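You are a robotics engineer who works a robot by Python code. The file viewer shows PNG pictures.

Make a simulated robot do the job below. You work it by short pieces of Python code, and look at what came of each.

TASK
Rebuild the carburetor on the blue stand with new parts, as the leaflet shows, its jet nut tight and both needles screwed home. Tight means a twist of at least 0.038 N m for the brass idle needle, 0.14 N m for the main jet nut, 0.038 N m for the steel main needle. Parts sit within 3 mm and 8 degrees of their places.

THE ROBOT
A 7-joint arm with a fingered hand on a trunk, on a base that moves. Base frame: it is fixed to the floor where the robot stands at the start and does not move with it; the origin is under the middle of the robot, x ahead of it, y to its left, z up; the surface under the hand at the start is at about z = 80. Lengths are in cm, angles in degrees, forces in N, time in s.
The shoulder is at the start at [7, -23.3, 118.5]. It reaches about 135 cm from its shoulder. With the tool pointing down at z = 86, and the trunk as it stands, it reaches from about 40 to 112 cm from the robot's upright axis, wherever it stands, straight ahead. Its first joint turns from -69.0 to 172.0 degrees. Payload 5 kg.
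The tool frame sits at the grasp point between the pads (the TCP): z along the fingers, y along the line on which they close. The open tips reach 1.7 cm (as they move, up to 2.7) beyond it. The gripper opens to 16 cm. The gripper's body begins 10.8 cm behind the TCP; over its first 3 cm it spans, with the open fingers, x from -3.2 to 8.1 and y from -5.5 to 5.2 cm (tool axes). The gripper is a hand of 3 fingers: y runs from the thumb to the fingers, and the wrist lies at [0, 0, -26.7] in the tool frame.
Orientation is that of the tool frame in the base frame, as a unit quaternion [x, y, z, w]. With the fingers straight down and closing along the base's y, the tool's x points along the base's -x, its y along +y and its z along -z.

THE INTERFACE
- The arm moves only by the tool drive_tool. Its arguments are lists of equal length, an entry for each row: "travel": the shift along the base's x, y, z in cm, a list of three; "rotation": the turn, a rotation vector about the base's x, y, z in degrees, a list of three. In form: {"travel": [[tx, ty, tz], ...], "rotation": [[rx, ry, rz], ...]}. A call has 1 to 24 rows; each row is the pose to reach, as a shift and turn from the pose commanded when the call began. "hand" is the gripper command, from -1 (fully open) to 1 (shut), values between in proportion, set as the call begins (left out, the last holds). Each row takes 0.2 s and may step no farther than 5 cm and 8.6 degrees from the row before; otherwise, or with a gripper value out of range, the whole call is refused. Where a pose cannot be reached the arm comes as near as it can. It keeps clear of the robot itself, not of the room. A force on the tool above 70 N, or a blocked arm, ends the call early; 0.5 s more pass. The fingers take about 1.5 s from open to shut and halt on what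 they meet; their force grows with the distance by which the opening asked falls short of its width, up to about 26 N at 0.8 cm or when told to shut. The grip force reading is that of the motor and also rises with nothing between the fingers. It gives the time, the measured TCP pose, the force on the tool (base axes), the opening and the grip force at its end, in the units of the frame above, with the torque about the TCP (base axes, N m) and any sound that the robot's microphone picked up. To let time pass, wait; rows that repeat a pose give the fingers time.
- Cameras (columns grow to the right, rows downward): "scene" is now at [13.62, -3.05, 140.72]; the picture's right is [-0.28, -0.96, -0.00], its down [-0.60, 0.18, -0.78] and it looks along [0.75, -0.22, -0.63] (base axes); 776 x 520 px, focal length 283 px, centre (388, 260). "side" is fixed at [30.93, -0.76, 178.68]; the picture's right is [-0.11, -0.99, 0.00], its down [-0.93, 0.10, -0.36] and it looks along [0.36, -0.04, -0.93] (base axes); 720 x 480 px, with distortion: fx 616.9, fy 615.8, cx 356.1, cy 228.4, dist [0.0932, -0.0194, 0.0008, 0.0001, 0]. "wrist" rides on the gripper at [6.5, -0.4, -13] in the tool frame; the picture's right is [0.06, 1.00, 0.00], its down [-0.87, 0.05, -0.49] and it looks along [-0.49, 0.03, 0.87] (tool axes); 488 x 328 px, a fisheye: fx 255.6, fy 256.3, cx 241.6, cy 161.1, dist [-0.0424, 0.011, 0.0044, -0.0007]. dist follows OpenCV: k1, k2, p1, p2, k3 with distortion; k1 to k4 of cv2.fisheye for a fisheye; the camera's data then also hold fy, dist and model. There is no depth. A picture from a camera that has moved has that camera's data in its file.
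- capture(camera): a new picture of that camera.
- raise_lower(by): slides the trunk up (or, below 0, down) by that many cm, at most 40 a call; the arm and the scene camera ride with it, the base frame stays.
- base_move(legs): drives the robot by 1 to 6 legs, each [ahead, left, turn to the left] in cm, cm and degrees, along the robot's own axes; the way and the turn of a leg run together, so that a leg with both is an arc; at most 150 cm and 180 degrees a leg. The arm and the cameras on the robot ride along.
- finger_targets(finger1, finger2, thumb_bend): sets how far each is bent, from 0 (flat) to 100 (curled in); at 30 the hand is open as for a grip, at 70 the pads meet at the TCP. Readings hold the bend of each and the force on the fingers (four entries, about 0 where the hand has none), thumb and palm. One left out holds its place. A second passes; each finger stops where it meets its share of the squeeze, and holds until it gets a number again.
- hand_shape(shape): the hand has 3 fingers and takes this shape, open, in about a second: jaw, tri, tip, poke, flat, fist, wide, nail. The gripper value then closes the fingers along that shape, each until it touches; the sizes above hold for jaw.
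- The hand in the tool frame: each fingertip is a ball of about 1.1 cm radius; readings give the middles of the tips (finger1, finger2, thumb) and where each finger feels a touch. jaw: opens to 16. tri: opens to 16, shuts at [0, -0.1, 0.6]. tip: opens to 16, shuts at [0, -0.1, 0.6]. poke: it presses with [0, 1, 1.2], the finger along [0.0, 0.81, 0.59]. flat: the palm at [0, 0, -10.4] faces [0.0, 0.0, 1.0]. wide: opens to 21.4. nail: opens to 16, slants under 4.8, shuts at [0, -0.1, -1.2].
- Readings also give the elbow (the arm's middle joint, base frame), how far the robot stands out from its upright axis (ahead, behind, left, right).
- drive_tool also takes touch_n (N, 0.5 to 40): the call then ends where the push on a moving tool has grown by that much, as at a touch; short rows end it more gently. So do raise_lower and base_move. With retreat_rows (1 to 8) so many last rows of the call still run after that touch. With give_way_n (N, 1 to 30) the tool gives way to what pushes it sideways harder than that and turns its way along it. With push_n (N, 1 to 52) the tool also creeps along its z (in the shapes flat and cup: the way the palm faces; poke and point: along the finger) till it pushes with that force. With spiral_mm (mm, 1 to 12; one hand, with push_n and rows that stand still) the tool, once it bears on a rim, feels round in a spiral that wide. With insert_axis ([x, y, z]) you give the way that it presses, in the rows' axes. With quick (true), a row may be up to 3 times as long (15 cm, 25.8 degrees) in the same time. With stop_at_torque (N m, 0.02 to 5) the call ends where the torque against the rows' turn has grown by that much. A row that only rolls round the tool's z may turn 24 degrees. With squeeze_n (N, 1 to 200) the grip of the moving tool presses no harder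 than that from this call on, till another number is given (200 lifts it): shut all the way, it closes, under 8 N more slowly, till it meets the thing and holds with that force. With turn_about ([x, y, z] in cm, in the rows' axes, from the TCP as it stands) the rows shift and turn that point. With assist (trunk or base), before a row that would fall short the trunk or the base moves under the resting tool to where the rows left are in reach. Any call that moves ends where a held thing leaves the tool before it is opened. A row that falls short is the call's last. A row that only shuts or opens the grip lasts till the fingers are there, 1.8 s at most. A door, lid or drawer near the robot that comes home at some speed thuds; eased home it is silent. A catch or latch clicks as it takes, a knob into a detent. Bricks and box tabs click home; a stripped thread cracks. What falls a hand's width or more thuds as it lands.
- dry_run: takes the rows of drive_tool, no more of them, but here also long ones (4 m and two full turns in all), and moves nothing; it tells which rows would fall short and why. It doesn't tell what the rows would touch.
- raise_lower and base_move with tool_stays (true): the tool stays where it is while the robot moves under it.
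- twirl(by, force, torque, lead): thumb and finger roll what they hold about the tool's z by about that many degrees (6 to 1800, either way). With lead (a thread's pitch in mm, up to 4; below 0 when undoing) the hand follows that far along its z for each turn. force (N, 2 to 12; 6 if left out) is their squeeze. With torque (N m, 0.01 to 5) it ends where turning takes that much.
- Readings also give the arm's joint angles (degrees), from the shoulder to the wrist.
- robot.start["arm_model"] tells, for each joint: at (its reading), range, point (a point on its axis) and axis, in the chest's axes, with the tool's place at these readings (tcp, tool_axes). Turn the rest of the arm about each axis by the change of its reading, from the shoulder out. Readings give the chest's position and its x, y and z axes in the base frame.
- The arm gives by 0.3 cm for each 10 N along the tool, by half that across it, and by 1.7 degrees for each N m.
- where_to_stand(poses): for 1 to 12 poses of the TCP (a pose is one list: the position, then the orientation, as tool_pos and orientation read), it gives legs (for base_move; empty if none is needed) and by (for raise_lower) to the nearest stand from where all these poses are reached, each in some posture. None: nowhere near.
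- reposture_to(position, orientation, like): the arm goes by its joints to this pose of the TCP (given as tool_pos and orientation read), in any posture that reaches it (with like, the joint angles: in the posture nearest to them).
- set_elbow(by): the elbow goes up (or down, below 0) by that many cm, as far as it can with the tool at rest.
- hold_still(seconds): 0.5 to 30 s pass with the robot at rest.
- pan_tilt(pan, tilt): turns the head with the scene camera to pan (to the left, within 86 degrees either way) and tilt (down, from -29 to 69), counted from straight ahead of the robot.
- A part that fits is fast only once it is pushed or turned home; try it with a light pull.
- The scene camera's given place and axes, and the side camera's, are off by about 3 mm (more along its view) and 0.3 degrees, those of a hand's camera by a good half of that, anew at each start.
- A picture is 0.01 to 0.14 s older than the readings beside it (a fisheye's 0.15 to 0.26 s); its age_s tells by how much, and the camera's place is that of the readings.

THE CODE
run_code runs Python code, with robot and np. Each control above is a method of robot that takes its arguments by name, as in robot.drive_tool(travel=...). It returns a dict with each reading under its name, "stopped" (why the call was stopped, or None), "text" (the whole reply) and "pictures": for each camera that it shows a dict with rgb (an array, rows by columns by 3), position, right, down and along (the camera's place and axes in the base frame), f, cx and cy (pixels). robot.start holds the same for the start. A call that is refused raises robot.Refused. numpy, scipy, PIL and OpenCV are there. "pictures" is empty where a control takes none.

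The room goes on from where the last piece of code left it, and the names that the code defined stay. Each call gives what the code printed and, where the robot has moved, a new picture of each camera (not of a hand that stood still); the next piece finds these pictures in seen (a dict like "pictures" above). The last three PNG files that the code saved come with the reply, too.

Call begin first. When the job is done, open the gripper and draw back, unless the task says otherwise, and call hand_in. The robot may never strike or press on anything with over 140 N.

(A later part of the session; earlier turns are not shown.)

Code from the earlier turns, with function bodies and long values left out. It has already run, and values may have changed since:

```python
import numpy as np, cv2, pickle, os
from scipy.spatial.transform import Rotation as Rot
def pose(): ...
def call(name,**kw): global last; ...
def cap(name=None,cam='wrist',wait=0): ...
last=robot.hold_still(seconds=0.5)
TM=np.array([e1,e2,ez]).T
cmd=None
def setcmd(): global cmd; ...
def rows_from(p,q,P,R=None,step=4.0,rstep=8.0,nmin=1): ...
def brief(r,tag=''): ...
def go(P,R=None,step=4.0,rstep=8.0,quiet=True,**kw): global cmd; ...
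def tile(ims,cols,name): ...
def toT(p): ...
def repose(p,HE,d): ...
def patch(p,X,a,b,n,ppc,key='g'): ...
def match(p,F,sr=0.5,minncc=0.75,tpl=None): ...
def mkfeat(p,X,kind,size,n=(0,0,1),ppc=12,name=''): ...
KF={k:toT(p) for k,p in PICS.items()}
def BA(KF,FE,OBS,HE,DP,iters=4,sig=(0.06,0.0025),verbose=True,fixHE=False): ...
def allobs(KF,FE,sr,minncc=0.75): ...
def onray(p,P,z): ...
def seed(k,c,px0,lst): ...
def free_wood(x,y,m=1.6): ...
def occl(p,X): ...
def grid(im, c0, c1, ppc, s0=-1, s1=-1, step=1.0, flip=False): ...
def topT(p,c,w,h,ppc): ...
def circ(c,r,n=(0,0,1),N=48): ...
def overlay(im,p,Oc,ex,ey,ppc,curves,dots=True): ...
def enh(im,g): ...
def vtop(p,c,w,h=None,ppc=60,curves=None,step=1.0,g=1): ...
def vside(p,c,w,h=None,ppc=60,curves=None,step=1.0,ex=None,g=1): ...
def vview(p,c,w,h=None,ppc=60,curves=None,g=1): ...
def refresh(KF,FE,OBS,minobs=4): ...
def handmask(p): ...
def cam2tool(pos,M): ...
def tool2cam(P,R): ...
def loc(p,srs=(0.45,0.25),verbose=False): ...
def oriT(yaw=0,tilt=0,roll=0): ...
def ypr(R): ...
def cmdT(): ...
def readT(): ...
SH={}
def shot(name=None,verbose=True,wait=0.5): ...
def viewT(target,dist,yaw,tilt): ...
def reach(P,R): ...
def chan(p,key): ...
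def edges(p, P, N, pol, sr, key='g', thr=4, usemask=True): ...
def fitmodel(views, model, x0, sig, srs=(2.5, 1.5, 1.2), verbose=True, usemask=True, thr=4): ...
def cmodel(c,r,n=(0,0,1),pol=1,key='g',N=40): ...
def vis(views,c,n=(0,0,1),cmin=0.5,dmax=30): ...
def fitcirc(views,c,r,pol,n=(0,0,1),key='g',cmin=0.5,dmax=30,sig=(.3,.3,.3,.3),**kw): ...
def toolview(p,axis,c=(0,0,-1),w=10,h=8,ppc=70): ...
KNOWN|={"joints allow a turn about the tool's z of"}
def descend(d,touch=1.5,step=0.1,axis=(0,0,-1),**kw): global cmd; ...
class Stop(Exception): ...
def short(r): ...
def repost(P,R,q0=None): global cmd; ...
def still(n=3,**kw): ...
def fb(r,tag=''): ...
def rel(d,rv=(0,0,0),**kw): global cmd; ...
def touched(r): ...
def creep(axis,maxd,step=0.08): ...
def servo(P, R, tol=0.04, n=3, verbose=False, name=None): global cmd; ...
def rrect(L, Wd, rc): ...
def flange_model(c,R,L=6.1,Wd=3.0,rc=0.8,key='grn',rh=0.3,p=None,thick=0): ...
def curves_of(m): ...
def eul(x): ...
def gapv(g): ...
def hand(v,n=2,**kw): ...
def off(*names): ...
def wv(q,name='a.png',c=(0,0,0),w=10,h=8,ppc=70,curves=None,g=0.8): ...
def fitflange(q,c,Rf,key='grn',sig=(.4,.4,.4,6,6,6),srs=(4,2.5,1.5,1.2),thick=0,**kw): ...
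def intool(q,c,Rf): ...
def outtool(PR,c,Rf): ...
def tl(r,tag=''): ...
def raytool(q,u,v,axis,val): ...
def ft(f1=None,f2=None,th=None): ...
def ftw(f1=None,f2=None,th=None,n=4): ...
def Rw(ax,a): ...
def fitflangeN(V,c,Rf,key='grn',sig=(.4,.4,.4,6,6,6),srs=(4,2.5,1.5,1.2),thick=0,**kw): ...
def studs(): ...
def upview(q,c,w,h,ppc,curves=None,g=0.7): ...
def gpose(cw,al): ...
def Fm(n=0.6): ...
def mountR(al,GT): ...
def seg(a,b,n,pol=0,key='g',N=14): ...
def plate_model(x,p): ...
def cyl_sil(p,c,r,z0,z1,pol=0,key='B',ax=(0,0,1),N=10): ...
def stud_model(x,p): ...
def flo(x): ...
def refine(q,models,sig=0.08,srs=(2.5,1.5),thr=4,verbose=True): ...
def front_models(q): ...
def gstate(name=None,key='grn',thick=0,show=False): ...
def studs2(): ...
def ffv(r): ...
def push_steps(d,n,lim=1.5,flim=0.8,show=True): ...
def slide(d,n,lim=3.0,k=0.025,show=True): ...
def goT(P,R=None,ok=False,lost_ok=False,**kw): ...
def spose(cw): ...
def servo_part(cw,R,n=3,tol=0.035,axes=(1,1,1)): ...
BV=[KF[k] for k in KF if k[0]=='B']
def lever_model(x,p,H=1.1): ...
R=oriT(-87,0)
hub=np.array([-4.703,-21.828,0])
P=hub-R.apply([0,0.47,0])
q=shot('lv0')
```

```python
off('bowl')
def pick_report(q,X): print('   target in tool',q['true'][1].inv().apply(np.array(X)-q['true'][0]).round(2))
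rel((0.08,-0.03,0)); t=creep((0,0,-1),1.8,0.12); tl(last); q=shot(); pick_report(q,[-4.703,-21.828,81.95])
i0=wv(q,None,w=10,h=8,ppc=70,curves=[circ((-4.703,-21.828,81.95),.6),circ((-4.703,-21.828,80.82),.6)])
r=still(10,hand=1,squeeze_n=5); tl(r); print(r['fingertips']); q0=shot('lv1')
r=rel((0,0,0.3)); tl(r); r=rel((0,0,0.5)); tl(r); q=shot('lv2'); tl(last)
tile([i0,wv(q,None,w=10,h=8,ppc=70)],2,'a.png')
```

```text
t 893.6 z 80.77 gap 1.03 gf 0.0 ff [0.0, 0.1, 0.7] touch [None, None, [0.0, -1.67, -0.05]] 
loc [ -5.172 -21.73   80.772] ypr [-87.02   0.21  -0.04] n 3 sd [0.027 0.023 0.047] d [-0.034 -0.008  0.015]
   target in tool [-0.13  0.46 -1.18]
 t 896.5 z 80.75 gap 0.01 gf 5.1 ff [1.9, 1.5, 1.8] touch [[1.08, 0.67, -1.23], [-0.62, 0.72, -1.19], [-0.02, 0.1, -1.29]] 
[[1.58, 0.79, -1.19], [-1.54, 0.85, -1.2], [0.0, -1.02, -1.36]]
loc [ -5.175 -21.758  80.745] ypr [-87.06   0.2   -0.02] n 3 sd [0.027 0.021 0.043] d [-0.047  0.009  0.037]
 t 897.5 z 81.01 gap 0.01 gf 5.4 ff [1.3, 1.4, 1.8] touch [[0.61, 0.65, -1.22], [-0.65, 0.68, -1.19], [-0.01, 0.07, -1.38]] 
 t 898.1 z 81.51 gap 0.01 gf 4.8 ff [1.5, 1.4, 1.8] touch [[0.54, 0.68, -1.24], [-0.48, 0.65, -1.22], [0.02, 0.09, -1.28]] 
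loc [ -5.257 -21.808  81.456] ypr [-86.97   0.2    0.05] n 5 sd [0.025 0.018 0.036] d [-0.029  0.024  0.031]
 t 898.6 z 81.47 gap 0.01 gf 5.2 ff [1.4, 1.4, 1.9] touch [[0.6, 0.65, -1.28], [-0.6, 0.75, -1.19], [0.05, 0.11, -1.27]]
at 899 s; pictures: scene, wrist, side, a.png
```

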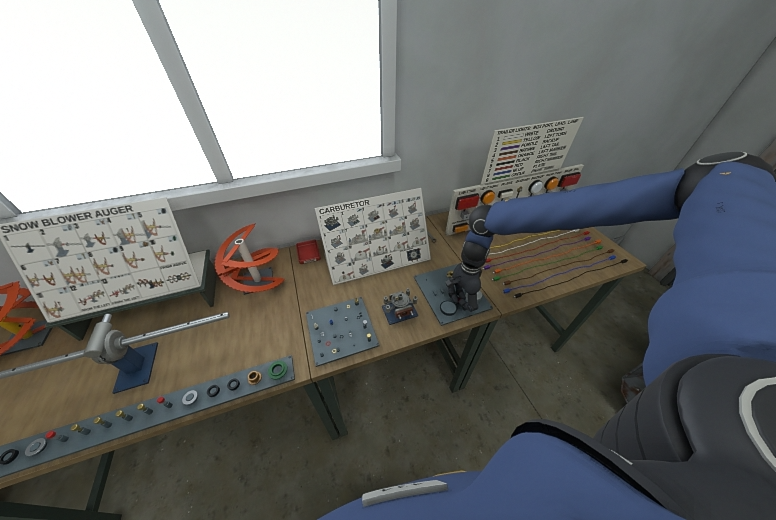

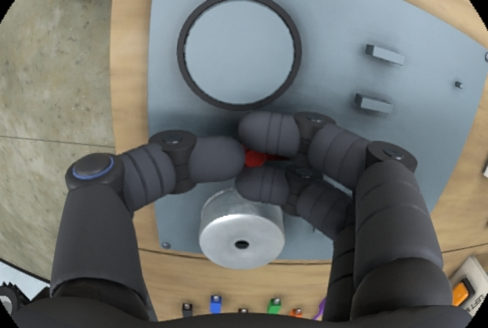

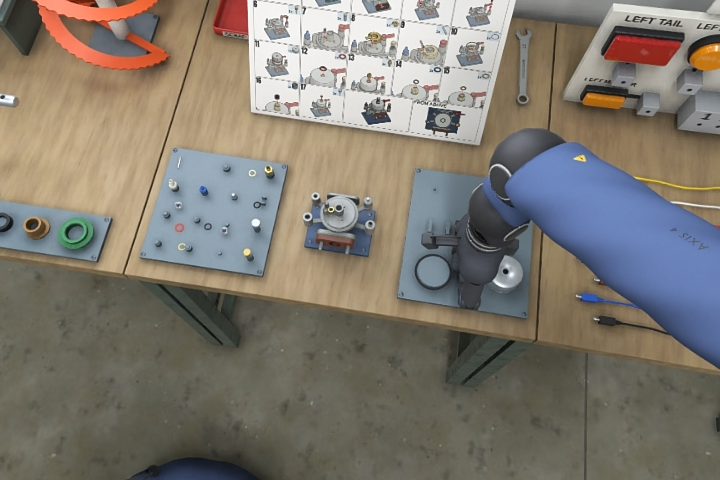

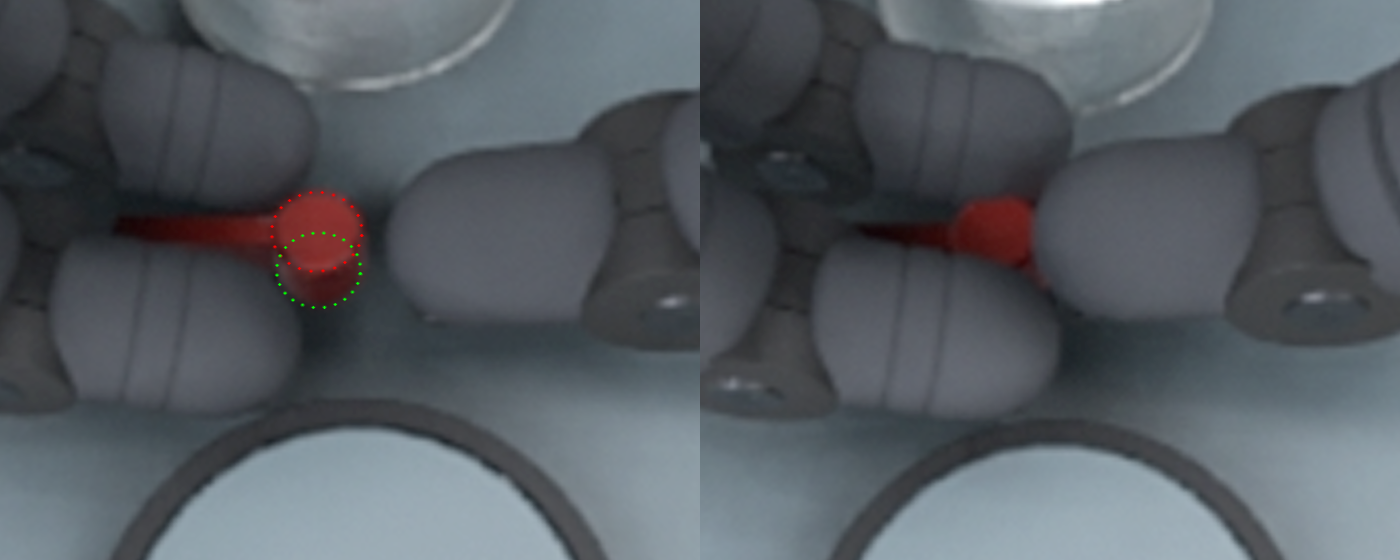

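```python
goT(cmdT()[0]+[0,0,4],step=1); goT((-2,-18,93),oriT(-45,0),step=2,rstep=6); tl(last)
goT((3,-11,93),oriT(70,0),step=2,rstep=6); goT((3,-5,92),oriT(180,0),step=2,rstep=6); tl(last); print(last['joint angles'])
R=oriT(180,0); HT_=np.array([0,0.68,-0.08])
pin=np.array([2.868,-4.235,87.5]); q=servo(pin+[0,0,1.0]-R.apply(HT_),R,n=1,name='lv3')
P,Rq=q['true']; c=P+Rq.apply([0,0.68,-1.2])
def lever_top(x,p):
    c=np.array(x[:3]); a=np.radians(x[3]); u=np.array([np.cos(a),np.sin(a),0]); n=np.array([-u[1],u[0],0])
    t=np.radians(np.linspace(40,320,30)); Nn=np.cos(t)[:,None]*u+np.sin(t)[:,None]*n; k=[i for i in range(30) if i<8 or i>21]
    return [((c+0.6*Nn)[:8],Nn[:8],-1,'red'),((c+0.6*Nn)[22:],Nn[22:],-1,'red')]+[seg(c+u*0.9+s_*.2*n+[0,0,-.1],c+u*2.6+s_*.2*n+[0,0,-.1],s_*n,-1,'red') for s_ in(1,-1)]
x=[*c,-90]; cur=[m[0] for m in lever_top(x,q)]+[circ(pin,.19),circ(pin-[0,0,.75],.67),circ(c,.6)]
tile([vview(q,pin+[0,0,1],8,7,90,cur,g=.7),vview(q,pin+[0,0,1],8,7,90,g=.7)],2,'a.png'); print(q['nf'],q['sd'])
```

```text
t 901.7 z 93.02 gap 0.01 gf 4.7 ff [1.3, 1.4, 1.7] touch [[0.61, 0.65, -1.17], [-0.66, 0.76, -1.2], [0.1, 0.12, -1.3]] 
 t 910.2 z 92.16 gap 0.01 gf 5.1 ff [1.5, 1.4, 1.6] touch [[0.59, 0.66, -1.17], [-0.58, 0.69, -1.18], [-0.06, 0.06, -1.34]] 
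[99.0, 46.6, -123.8, 106.3, -62.2, -1.5, -122.0]
9 [0.017 0.02  0.025]
at 913 s; pictures: scene, wrist, side, a.png
```

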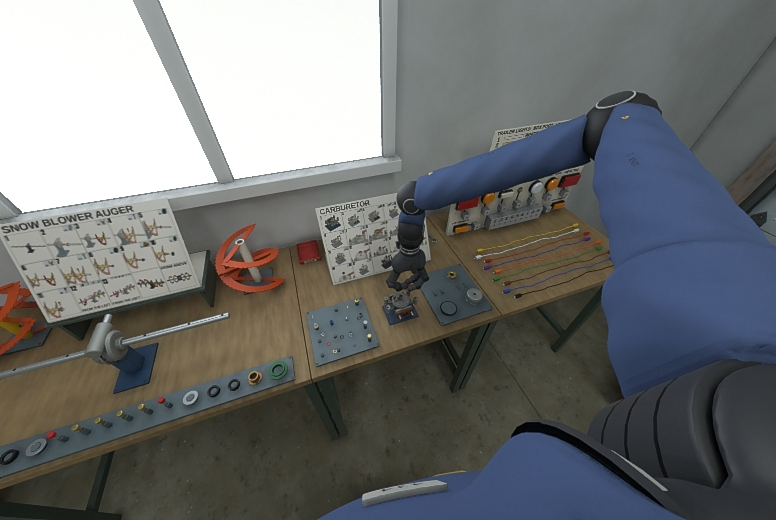

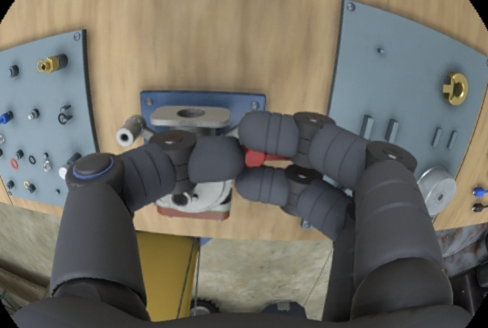

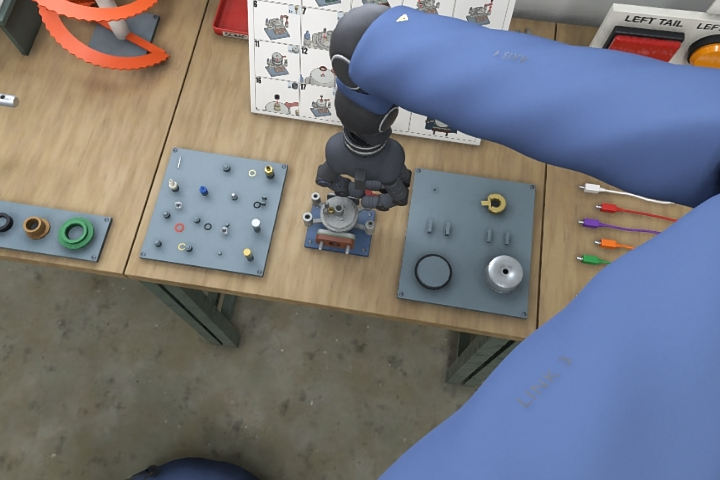

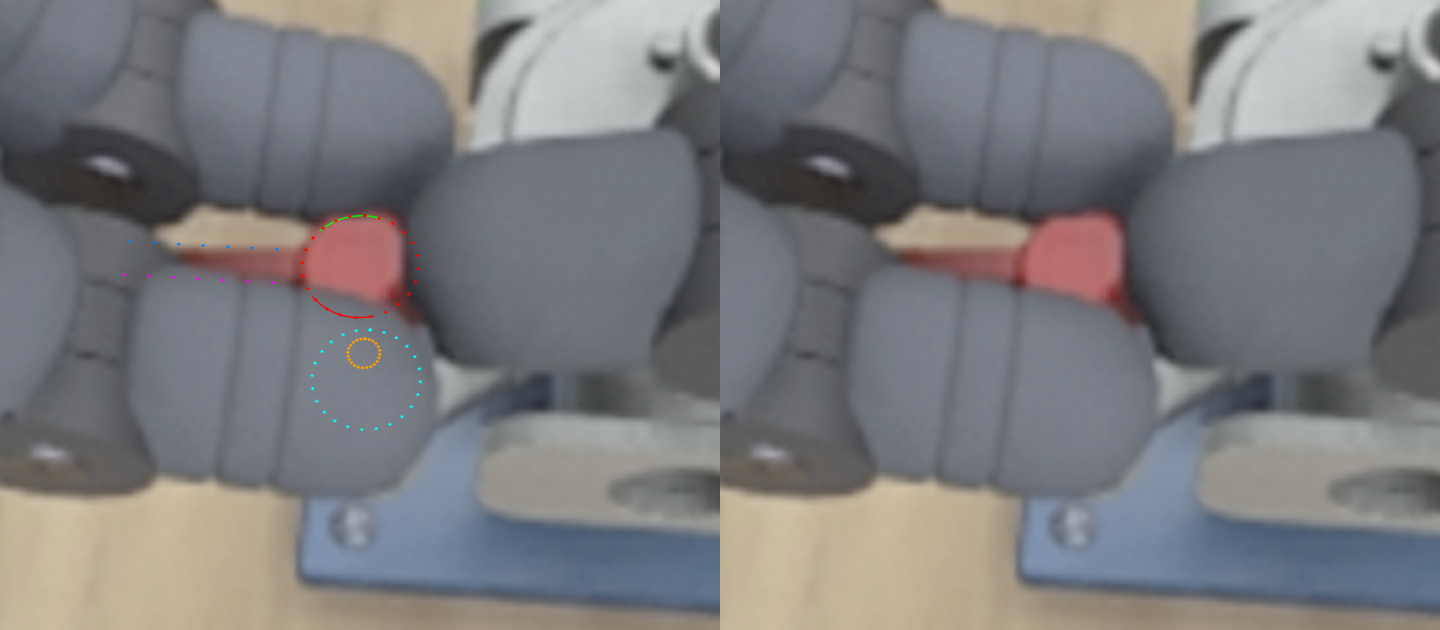

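```python
GT=(HT_.copy(),Rot.identity())
R=oriT(176,0); q=servo_part(pin+[0,0,0.3],R,n=4,tol=0.03,axes=(1,1,0.5))
def lower(n,step=0.1,lim=1.0,flim=0.7,k=0.02,watch=None):
    F0=Fm(0.8); f0=ffv(last); corr=np.zeros(3)
    for i in range(n):
        rel(np.array([0,0,-step])+corr); F=Fm(0.6)-F0*0.5; df=ffv(last)-f0
        corr=np.where(np.abs(F)>0.7,F*k,0)*[1,1,0]
        q=shot(verbose=False,wait=0); c=outtool(q['true'],*GT)[0]
        print(i,'part',c.round(2),'F',F.round(1),'dff',df.round(1))
        if F[2]>lim or np.abs(df).max()>flim: return q,False
    return q,True
q,ok=lower(11); tl(last)
tile([vview(q,pin,8,7,90,g=.7)],1,'a.png')
```

```text
part [ 2.96  -4.217 87.886] n 15
  part [ 2.885 -4.246 87.817] n 14
0 part [ 2.93 -4.23 87.77] F [-0.2  0.3  0.1] dff [0.2 0.  0.1]
1 part [ 2.84 -4.24 87.6 ] F [ 0.  -0.2  0.2] dff [ 0.1  0.  -0.1]
2 part [ 2.88 -4.21 87.54] F [-0.3  0.4 -0.1] dff [0.1 0.  0. ]
3 part [ 2.81 -4.22 87.36] F [0.3 0.  0.4] dff [ 0.1  0.1 -0.1]
4 part [ 2.78 -4.16 87.32] F [-0.1 -0.3  0.5] dff [ 0.4 -0.1 -0.2]
5 part [ 2.8  -4.19 87.2 ] F [-0.  -0.2  0.5] dff [ 0.2 -0.1 -0.2]
6 part [ 2.78 -4.2  87.1 ] F [ 0.1  0.3 -0.2] dff [ 0.3 -0.6 -0.6]
7 part [ 2.79 -4.18 87.04] F [-0.3  0.3  0.1] dff [-0.4 -0.6 -0.8]
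 t 924.8 z 86.92 gap 0.01 gf 3.5 ff [0.9, 0.8, 0.7] touch [[0.56, 0.75, -1.13], [-0.74, 0.87, -0.96], [-0.12, 0.2, -1.19]]
at 925 s; pictures: scene, wrist, side, a.png
```

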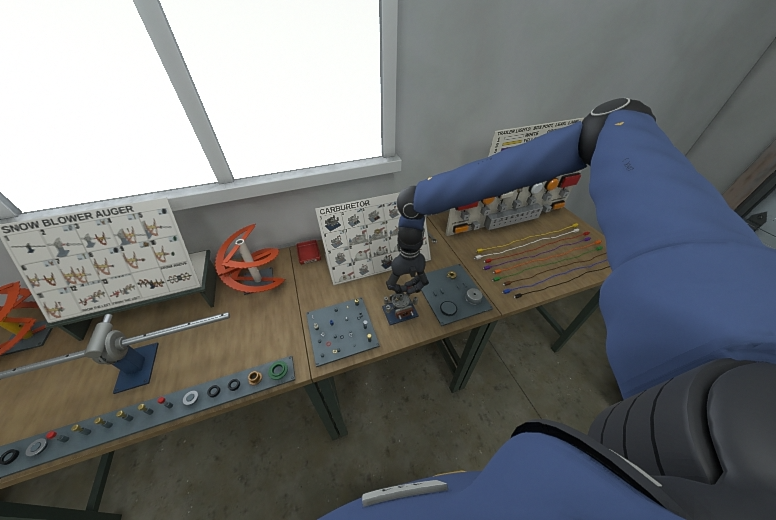

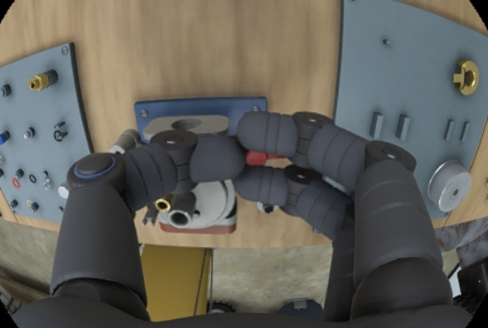

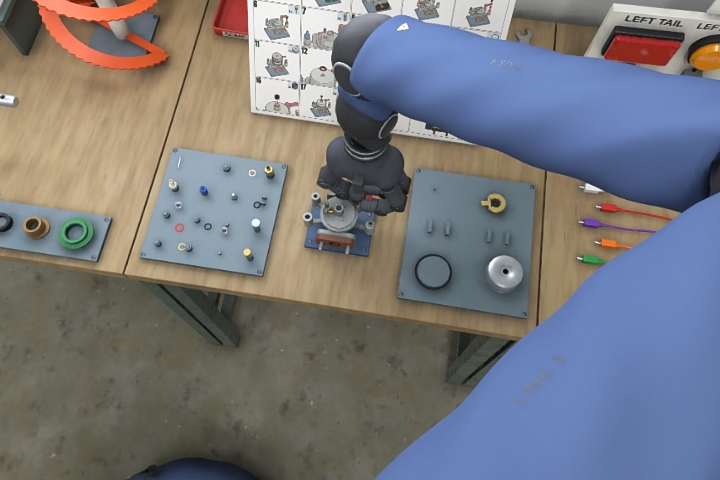

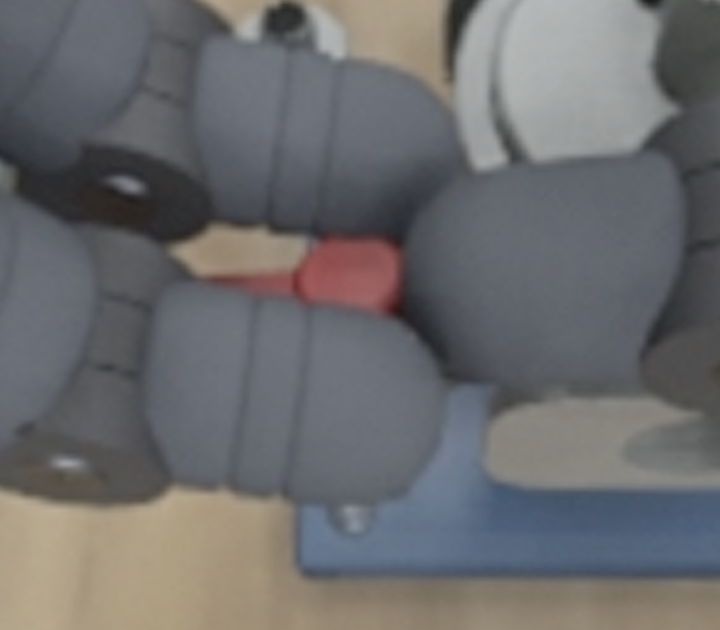

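```python
sd=toT(cap(cam='side')); q=shot('lv4'); print(last['fingertips'],last['touch'])
P,Rq=q['true']
a=vview(SH['lv3'],SH['lv3']['true'][0]+SH['lv3']['true'][1].apply([0,0.8,-1.2]),5,4,130,g=.7)
b=vview(q,P+Rq.apply([0,0.8,-1.2]),5,4,130,g=.7,curves=[circ(pin+[0,0,.4],.6),circ(pin+[0,0,1.1],.6)])
tile([a,b,upview(sd,pin,10,8,65,g=.7)],3,'a.png')
```

```text
loc [ 2.86  -3.496 86.96 ] ypr [175.89   0.2   -0.08] n 13 sd [0.017 0.021 0.021] d [-0.032  0.002 -0.045]
[[1.53, 0.74, -1.23], [-1.49, 0.78, -1.28], [-0.04, -0.9, -1.39]] [[0.59, 0.67, -1.07], [-0.7, 0.72, -1.1], [-0.06, 0.12, -1.26]]
at 925 s; pictures: scene, wrist, side, a.png
```

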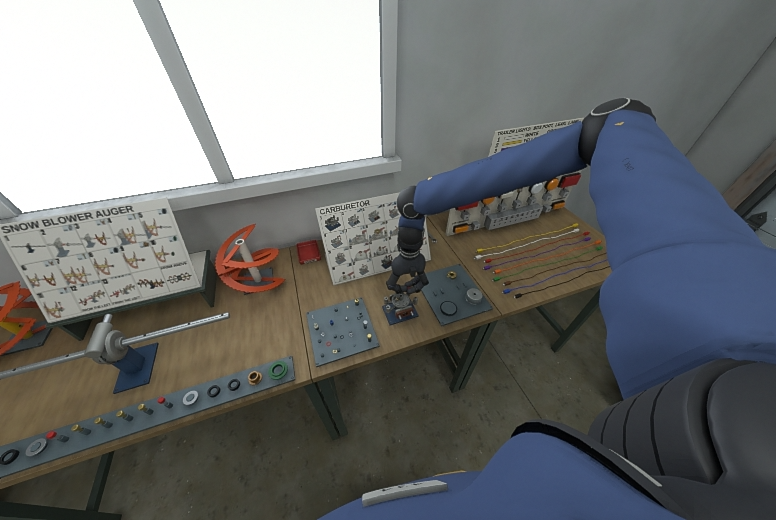

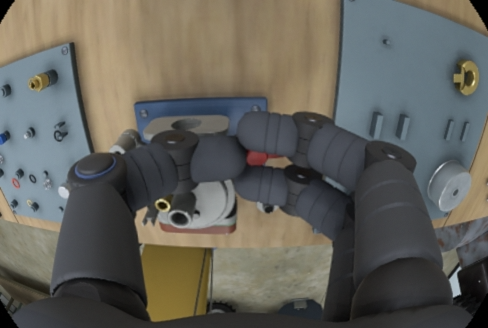

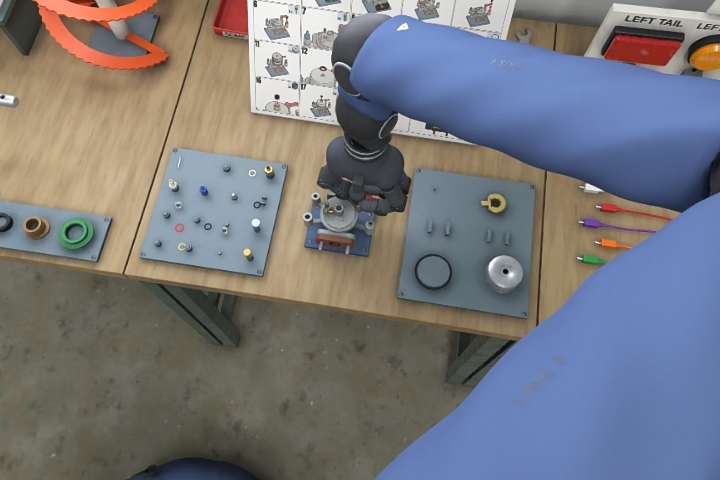

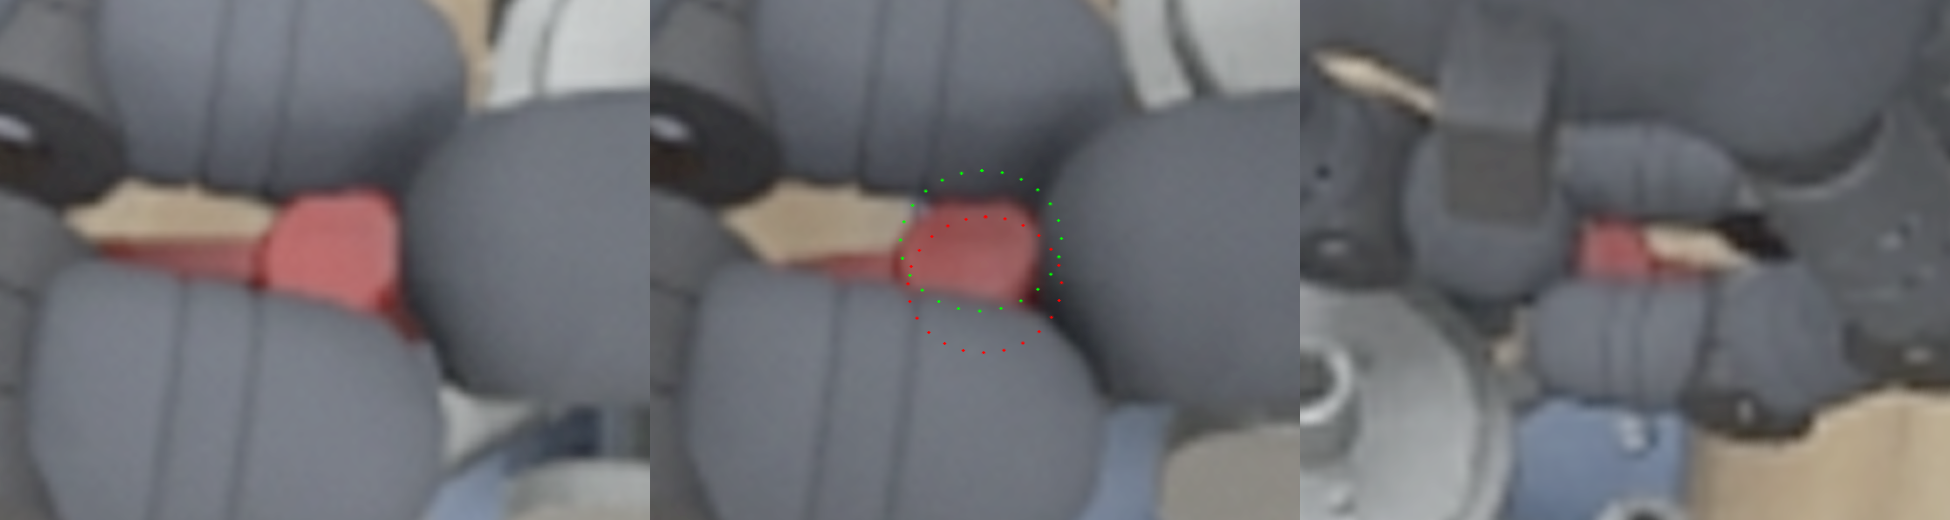

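```python
rel((0.06,-0.03,-0.1)); tl(last)
r=hand(gapv(1.2),3,squeeze_n=5); tl(r)
goT(cmdT()[0]+[0,0,2.5],step=0.5,lost_ok=True); goT(cmdT()[0]+[0,0,5]); hand(gapv(12),3,squeeze_n=20)
def inspect(tg,views,w=7,h=6,ppc=100,dist=18,curves=None,name='a.png',g=.8,lift=3):
    ims=[];qs=[]
    for y,t in views:
        P,R=viewT(tg,dist,y,t); goT(np.r_[cmdT()[0][:2],max(cmdT()[0][2],P[2]+lift)]); goT(P+[0,0,lift],R); goT(P,R); q=shot(verbose=False); qs.append(q)
        ims.append(vtop(q,tg,w,h,ppc,curves,step=.5,g=g) if t<-15 else vside(q,tg,w,h,ppc,curves,step=.5,g=g))
    goT(P+[0,0,lift],R)
    tile(ims,len(ims),name); return qs
qs=inspect((2.87,-4.9,87.5),[(180,-25),(90,30)],dist=19.5)
```

```text
t 926.0 z 86.83 gap 0.01 gf 3.8 ff [0.9, 1.0, 1.5] touch [[0.66, 0.7, -1.08], [-0.78, 0.73, -1.05], [-0.11, 0.1, -1.18]] 
 t 927.3 z 86.8 gap 1.23 gf 0.0 ff [0.0, 0.0, 2.4] touch [None, None, [-0.68, -1.86, -0.13]]
at 940 s; pictures: scene, wrist, side, a.png
```

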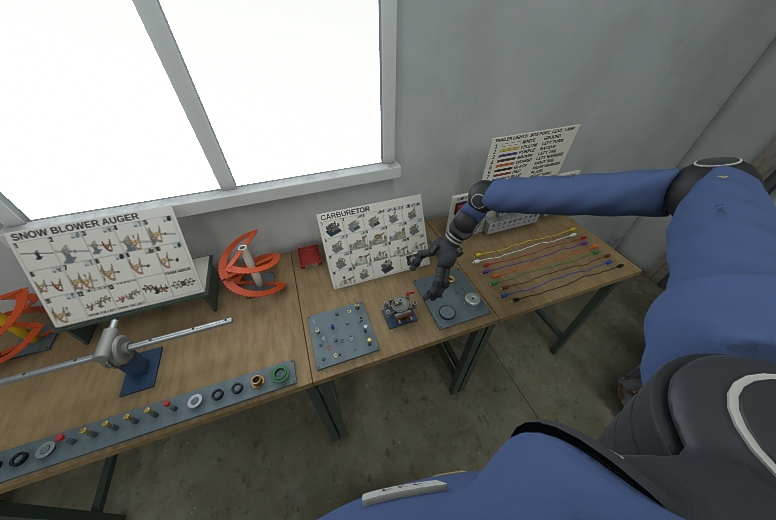

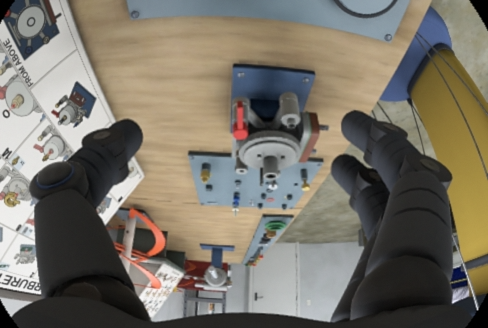

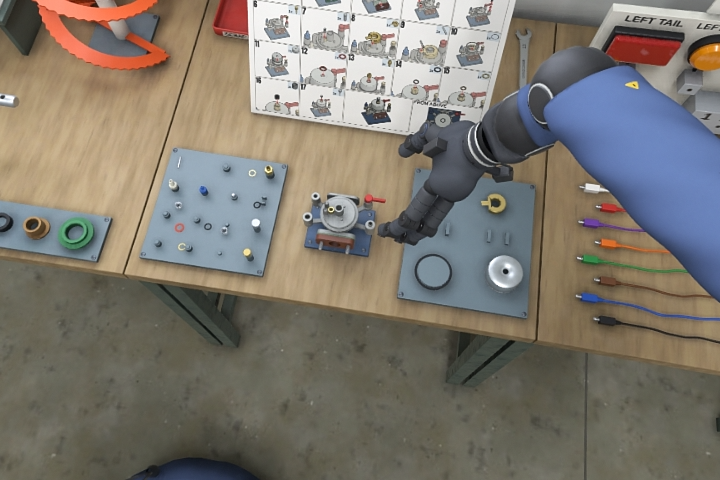

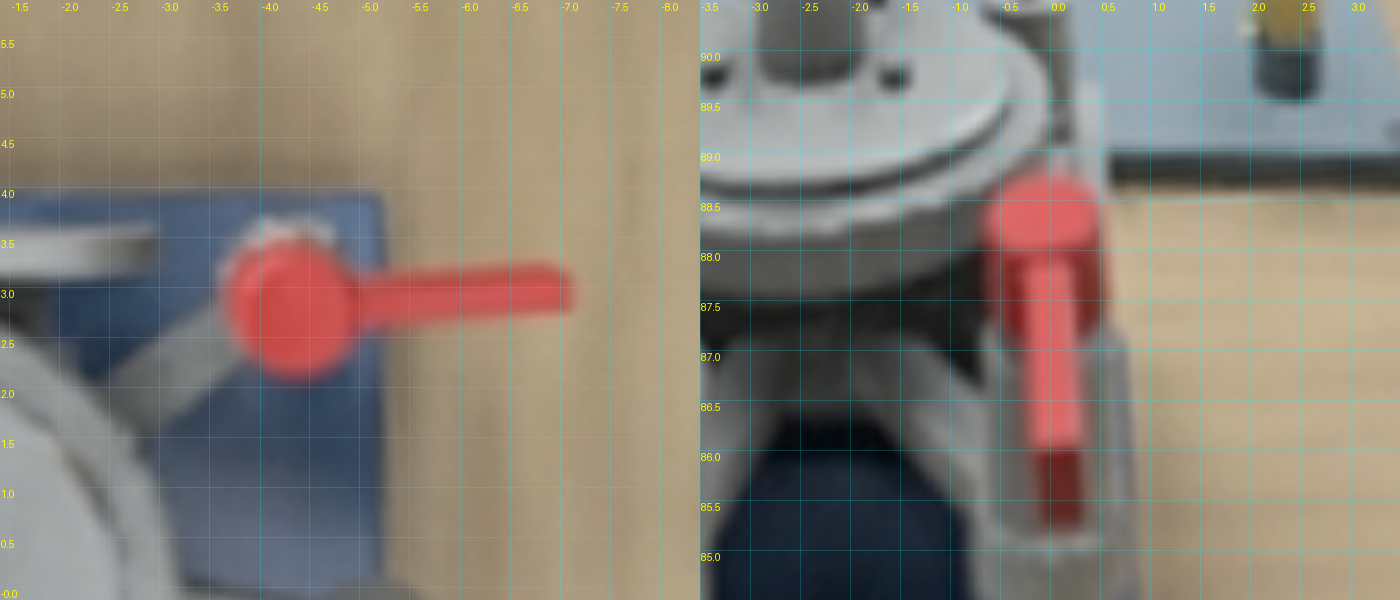

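```python
qs+=inspect((2.87,-4.9,87.3),[(180,35)],dist=19.5)
def lever6(x,p):
    c=np.array(x[:3]); Rl=Rot.from_euler('ZYX',x[3:6],degrees=True); pp={'position':Rl.inv().apply(p['position']-c)}
    return [(c+Rl.apply(P),Rl.apply(N),pol,key) for P,N,pol,key in lever_model([0,0,0,0,.206,-.15,2.742],pp,H=1.15)]
x=fitmodel(qs,lever6,[2.85,-4.25,87.95,-85,0,0],[.3,.3,.4,5,8,8],(4,2.5,1.5))
x0=fitmodel(vis(BV,(-4,-21.8,82)),lever6,[-4.7,-21.83,82,3,0,0],[.3,.3,.4,5,8,8],(3,2,1.5))
tile([vview(q,(2.87,-4.9,87.3),6,5,90,[m[0] for m in lever6(x,q)]+[circ((2.868,-4.235,86.75),.67)]) for q in qs],3,'a.png')
```

```text
fit [  2.773  -4.433  88.092 -86.501  10.509   5.797] n 186 med 0.18
  fit [ -4.699 -21.834  81.988   2.734   0.818   2.433] n 805 med 0.21
at 945 s; pictures: scene, wrist, side, a.png
```

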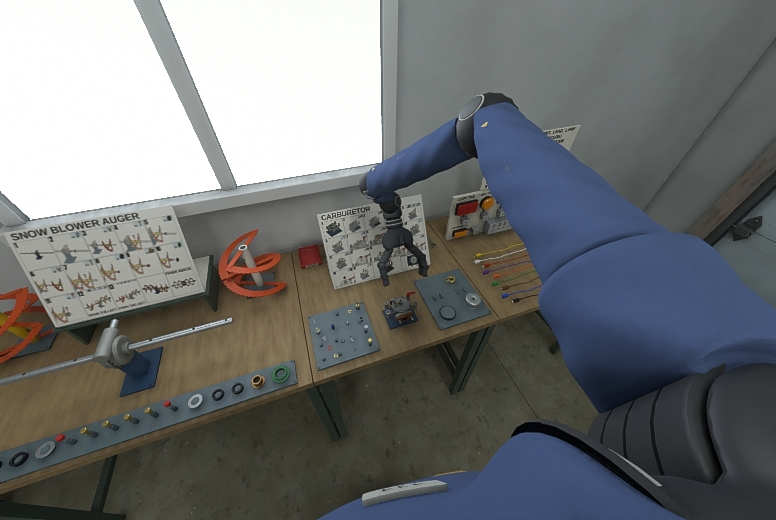

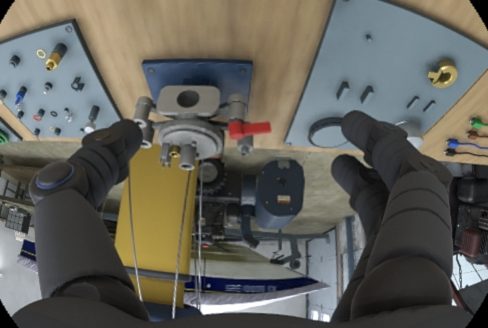

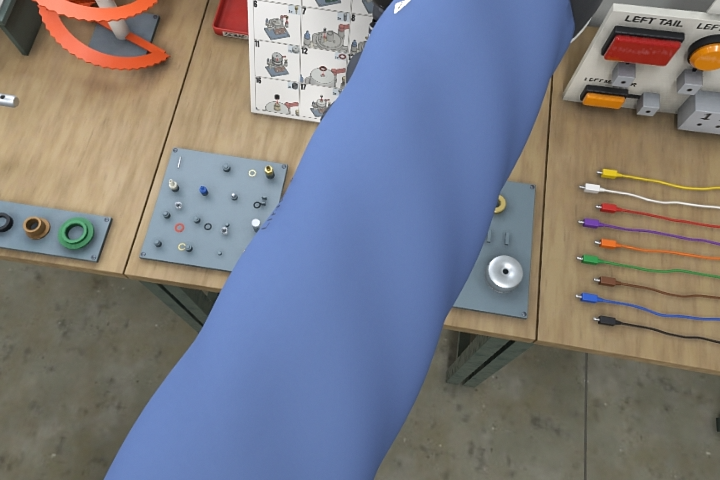

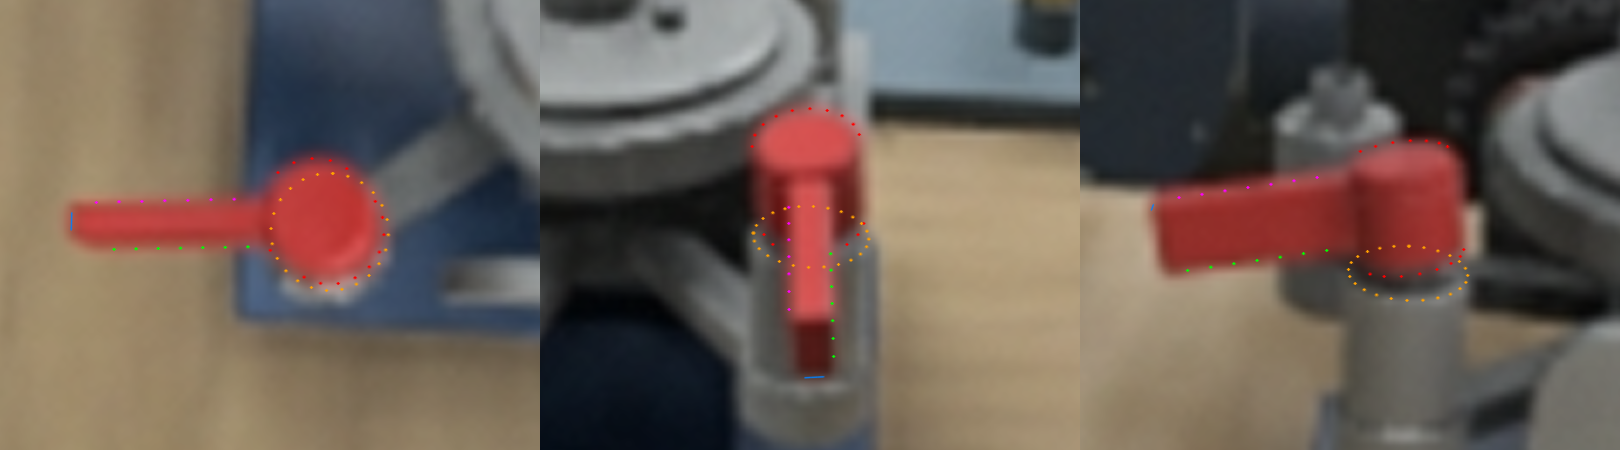

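```python
goT(cmdT()[0]+[0,0,3]); goT((2,-4,95),oriT(90,0)); hand(gapv(4.5),3,squeeze_n=20); print(last['fingertips'])
def press_thumb(X,yaw,forces=(2,5,10),back=0.1,ztop=None):
    R=oriT(yaw,0); th=np.array(last['fingertips'][2]); th[0]=0; tb=th+[0,back,1.12]
    P=np.array(X)-R.apply(tb); goT(P+[0,0,2.5],R); q=servo(P+[0,0,0.4],R,n=2,tol=0.05)
    creep((0,0,-1),1.0,0.1); tl(last)
    for f in forces:
        r=still(6,push_n=f); q=shot(verbose=False,wait=0); t=r.get('touch'); ex={k:r[k] for k in r if k not in KNOWN and k!='touch'}
        print(f,'F',(np.array(r['mean force'])@TM).round(1),'contact',None if not t or not t[2] else (q['true'][0]+q['true'][1].apply(t[2])).round(2),'tcp z',q['true'][0][2].round(2),ex)
    goT(cmdT()[0]+[0,0,1.5],step=0.5,lost_ok=True); goT(cmdT()[0]+[0,0,3])
press_thumb((2.868,-4.15,88.1),90,(2,4,8,12))
hand(gapv(12),3)
qs=inspect((2.87,-4.9,87.5),[(90,30),(180,35),(180,-25)],dist=19.5)
x=fitmodel(qs,lever6,[2.85,-4.25,87.95,-85,0,0],[.3,.3,.4,5,8,8],(4,2.5,1.5))
tile([vview(q,(2.87,-4.9,87.3),6,5,90,[m[0] for m in lever6(x,q)]+[circ((2.868,-4.235,86.75),.67)]) for q in qs],3,'a.png')
```

```text
[[1.49, 3.28, -1.26], [-1.55, 3.21, -1.21], [0.0, -3.35, -1.3]]
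 t 957.2 z 87.73 gap 4.38 gf 0.2 ff [0.1, 0.0, 2.1] touch [None, None, [-0.03, -3.38, -0.27]] 
2 F [ 0.6 -0.8  3. ] contact [ 2.95 -4.11 87.9 ] tcp z 87.78 {'heard': 'snap'}
4 F [ 0.8 -0.5  3.4] contact [ 2.88 -4.17 87.88] tcp z 87.78 {}
8 F [ 1.  -0.8  6.6] contact [ 2.89 -4.22 87.9 ] tcp z 87.7 {}
12 F [ 0.5 -1.2 11.3] contact [ 3.02 -4.24 87.89] tcp z 87.7 {}
 t 963.8 pos [-0.55 -4.16 88.72] F [ 0.1  0.  -0.4] T [ 0.01 -0.01  0.  ] gap 4.73 gf 0.1 ff [0.0, 0.0, 0.1, 0.0, 0.0, 0.1] stop None 
   err [-0.22  -0.029 -0.52 ] 0.73
 t 964.6 pos [-0.39 -4.24 91.71] F [ 0.8  1.5 -0.5] T [-0.01  0.04 -0.06] gap 4.73 gf 0.0 ff [0.0, 0.0, 0.0, 0.0, 0.0, 0.1] stop None 
   err [-0.066 -0.101 -0.53 ] 0.73
 t 966.9 pos [-0.61 -4.1  91.82] F [-0.2 -0.6  0.2] T [-0.02  0.    0.02] gap 11.79 gf 0.0 ff [0.0, 0.0, 0.0, 0.1, 0.1, 0.0] stop None 
   err [-0.28   0.037 -0.586] 0.73
 t 968.1 pos [ 2.99 -9.52 91.85] F [0.1 0.5 0.4] T [ 0.06 -0.   -0.02] gap 11.77 gf 0.0 ff [0.0, 0.0, 0.1, 0.1, 0.1, 0.0] stop None 
   err [-0.069  0.009 -0.556] 1.28
 t 968.9 pos [ 2.94 -9.53 88.89] F [ 0.2 -0.3  0.5] T [ 0.04 -0.01  0.03] gap 11.77 gf 0.1 ff [0.1, 0.1, 0.0, 0.1, 0.0, 0.0] stop None 
   err [-0.117 -0.004 -0.516] 1.06
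 t 970.2 pos [ 3.03 -9.42 91.38] F [-0.7  1.1 -0.4] T [0.01 0.03 0.01] gap 11.77 gf 0.2 ff [0.1, 0.1, 0.0, 0.1, 0.0, 0.0] stop None 
   err [-0.022  0.105 -0.616] 1.06
 t 973.2 pos [ 7.61 -4.7  91.55] F [-0.2  0.8 -0.1] T [-0.05  0.05  0.06] gap 11.77 gf 0.0 ff [0.0, 0.2, 0.0, 0.0, 0.1, 0.0] stop None 
   err [-0.04   0.011 -0.446] 0.94
 t 973.9 pos [ 7.51 -4.77 88.59] F [-0.7  0.1  0. ] T [0.   0.   0.02] gap 11.77 gf 0.2 ff [0.0, 0.1, 0.0, 0.1, 0.0, 0.0] stop None 
   err [-0.136 -0.057 -0.406] 0.88
 t 977.4 pos [ 3.85 -4.59 94.77] F [0.9 0.7 0.6] T [ 0.01 -0.01 -0.01] gap 11.77 gf 0.1 ff [0.0, 0.0, 0.0, 0.0, 0.1, 0.0] stop None 
   err [-0.11   0.121 -0.615] 0.7
 t 978.1 pos [ 3.9  -4.61 91.85] F [ 0.5 -0.9 -0.5] T [ 0.02  0.01 -0.01] gap 11.77 gf 0.0 ff [0.0, 0.1, 0.0, 0.1, 0.1, 0.0] stop None 
   err [-0.063  0.103 -0.535] 0.48
 t 979.3 pos [ 3.99 -4.63 94.72] F [-0.9 -0.7  0.1] T [0.03 0.01 0.03] gap 11.77 gf 0.1 ff [0.0, 0.1, 0.1, 0.1, 0.0, 0.0] stop None 
   err [ 0.025  0.085 -0.665] 0.71
  fit [  2.848  -4.28   87.885 -75.205   1.085  -0.148] n 185 med 0.16
at 979 s; pictures: scene, wrist, side, a.png
```

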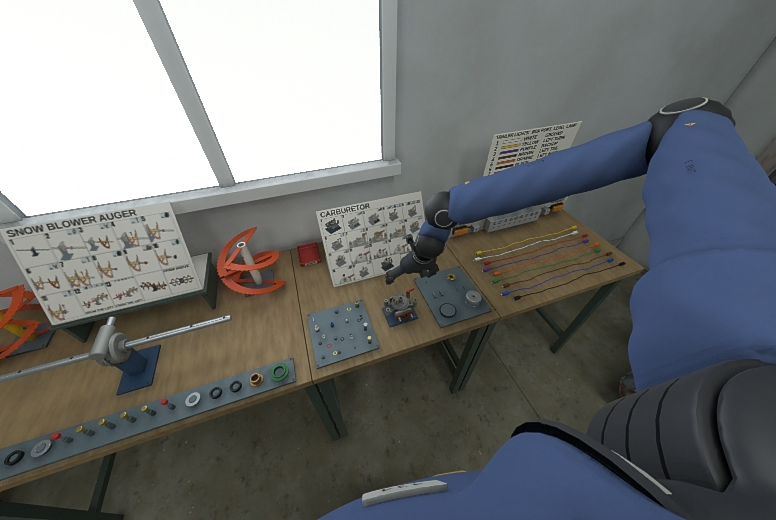

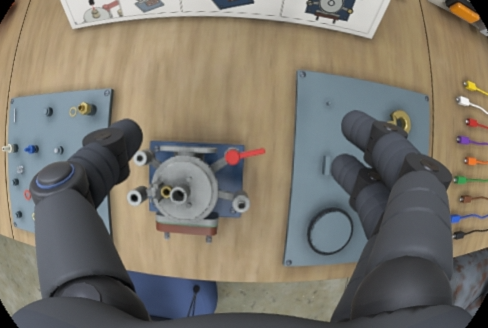

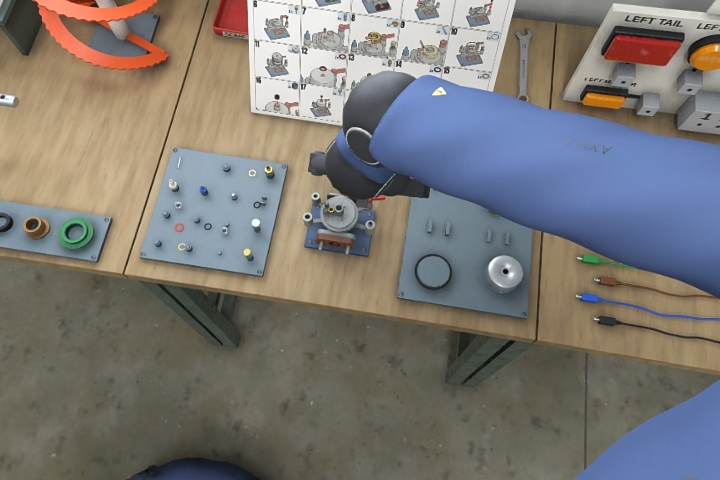

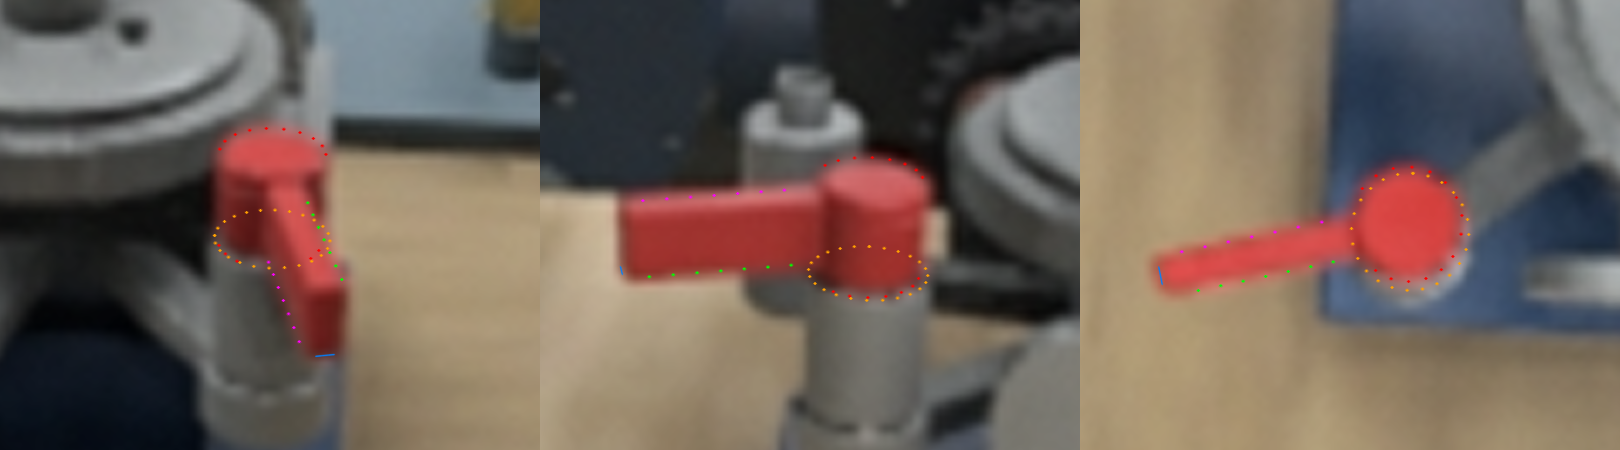

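```python
_go=go
def go(P,R=None,step=4.0,rstep=8.0,quiet=True,**kw):
    global cmd
    for it in range(8):
        Tr,Wr=rows_from(cmd[0],cmd[1],P,R,step,rstep)
        n=min(24,len(Tr))
        r=call('drive_tool',travel=Tr[:n],rotation=Wr[:n],**kw)
        cmd=(cmd[0]+Tr[n-1],Rot.from_rotvec(Wr[n-1],degrees=True)*cmd[1])
        if r['stopped'] or short(r): setcmd(); brief(r); break
        if len(Tr)<=24:
            p,q=pose(); er=(cmd[1]*q.inv()).magnitude()*57.3; e=np.linalg.norm(p-cmd[0])
            if (e>0.4 or er>0.9) and it<2 and np.linalg.norm(r['wrist_force'])<2 and e<1.5: setcmd(); continue
            if e>0.4 or er>1.5 or not quiet: brief(r); print('   err',(p-np.array(P))@TM,round(er,2))
            break
    return r
goT((0,-5,96),oriT(90,0)); call('hand_shape',shape='tip'); hand(gapv(12),3); th=np.array(last['fingertips'][2]); th[0]=0; print(th)
R=oriT(90,0); P=np.array([5.15,-6.4,87.55])-R.apply(th)
goT(P+[0,0,3],R); q=servo(P,R,n=1)
def lever_yaw(q,y0):
    x=fitmodel([q],lambda x,p:lever6([2.858,-4.26,87.885,x[0],0,0],p),[y0],[10],(4,2.5,1.5),verbose=False); return x[0]
y=lever_yaw(q,-75); print(y)
for i in range(12):
    rel((-0.1,0,0)); F=Fm(0.5); q=shot(verbose=False,wait=0); y=lever_yaw(q,y); print(i,'thumb',(q['true'][0]+q['true'][1].apply(th)).round(2),'F',F.round(1),ffv(last),'yaw',round(y,1),last.get('heard',''))
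    if y<-88.3 or ffv(last)[2]>4: break
rel((0.8,0,0)); q=shot(verbose=False); y=lever_yaw(q,y); print(y)
tile([vview(q,(2.87,-4.9,87.3),8,7,90,[m[0] for m in lever6([2.858,-4.26,87.885,y,0,0],q)])],1,'a.png')
```

```text
[ 0.   -7.23  0.51]
-75.39171233617797
0 thumb [ 5.14 -6.36 87.48] F [ 0.3 -0.   0.4] [0.  0.1 0. ] yaw -74.9 
1 thumb [ 5.04 -6.39 87.42] F [ 0.2 -0.1 -0.2] [0.  0.1 0. ] yaw -75.1 
2 thumb [ 4.96 -6.29 87.37] F [-0.2  0.4  0.1] [0.1 0.  0. ] yaw -75.0 
3 thumb [ 4.86 -6.33 87.42] F [0.2 0.2 0.1] [0.  0.1 0. ] yaw -75.1 
4 thumb [ 4.7  -6.33 87.36] F [ 0.8 -0.2 -0.3] [0.  0.  1.2] yaw -75.2 
5 thumb [ 4.68 -6.27 87.32] F [ 1.8 -0.6  0.3] [0.1 0.  1.7] yaw -75.4 
6 thumb [ 4.57 -6.27 87.36] F [ 3.7 -0.2  0.2] [0.  0.  2.9] yaw -75.5 
7 thumb [ 4.57 -6.28 87.38] F [ 4.7 -0.1 -0.3] [0.1 0.  4.3] yaw -75.7 
-74.92933545717312
at 998 s; pictures: scene, wrist, side, a.png
```

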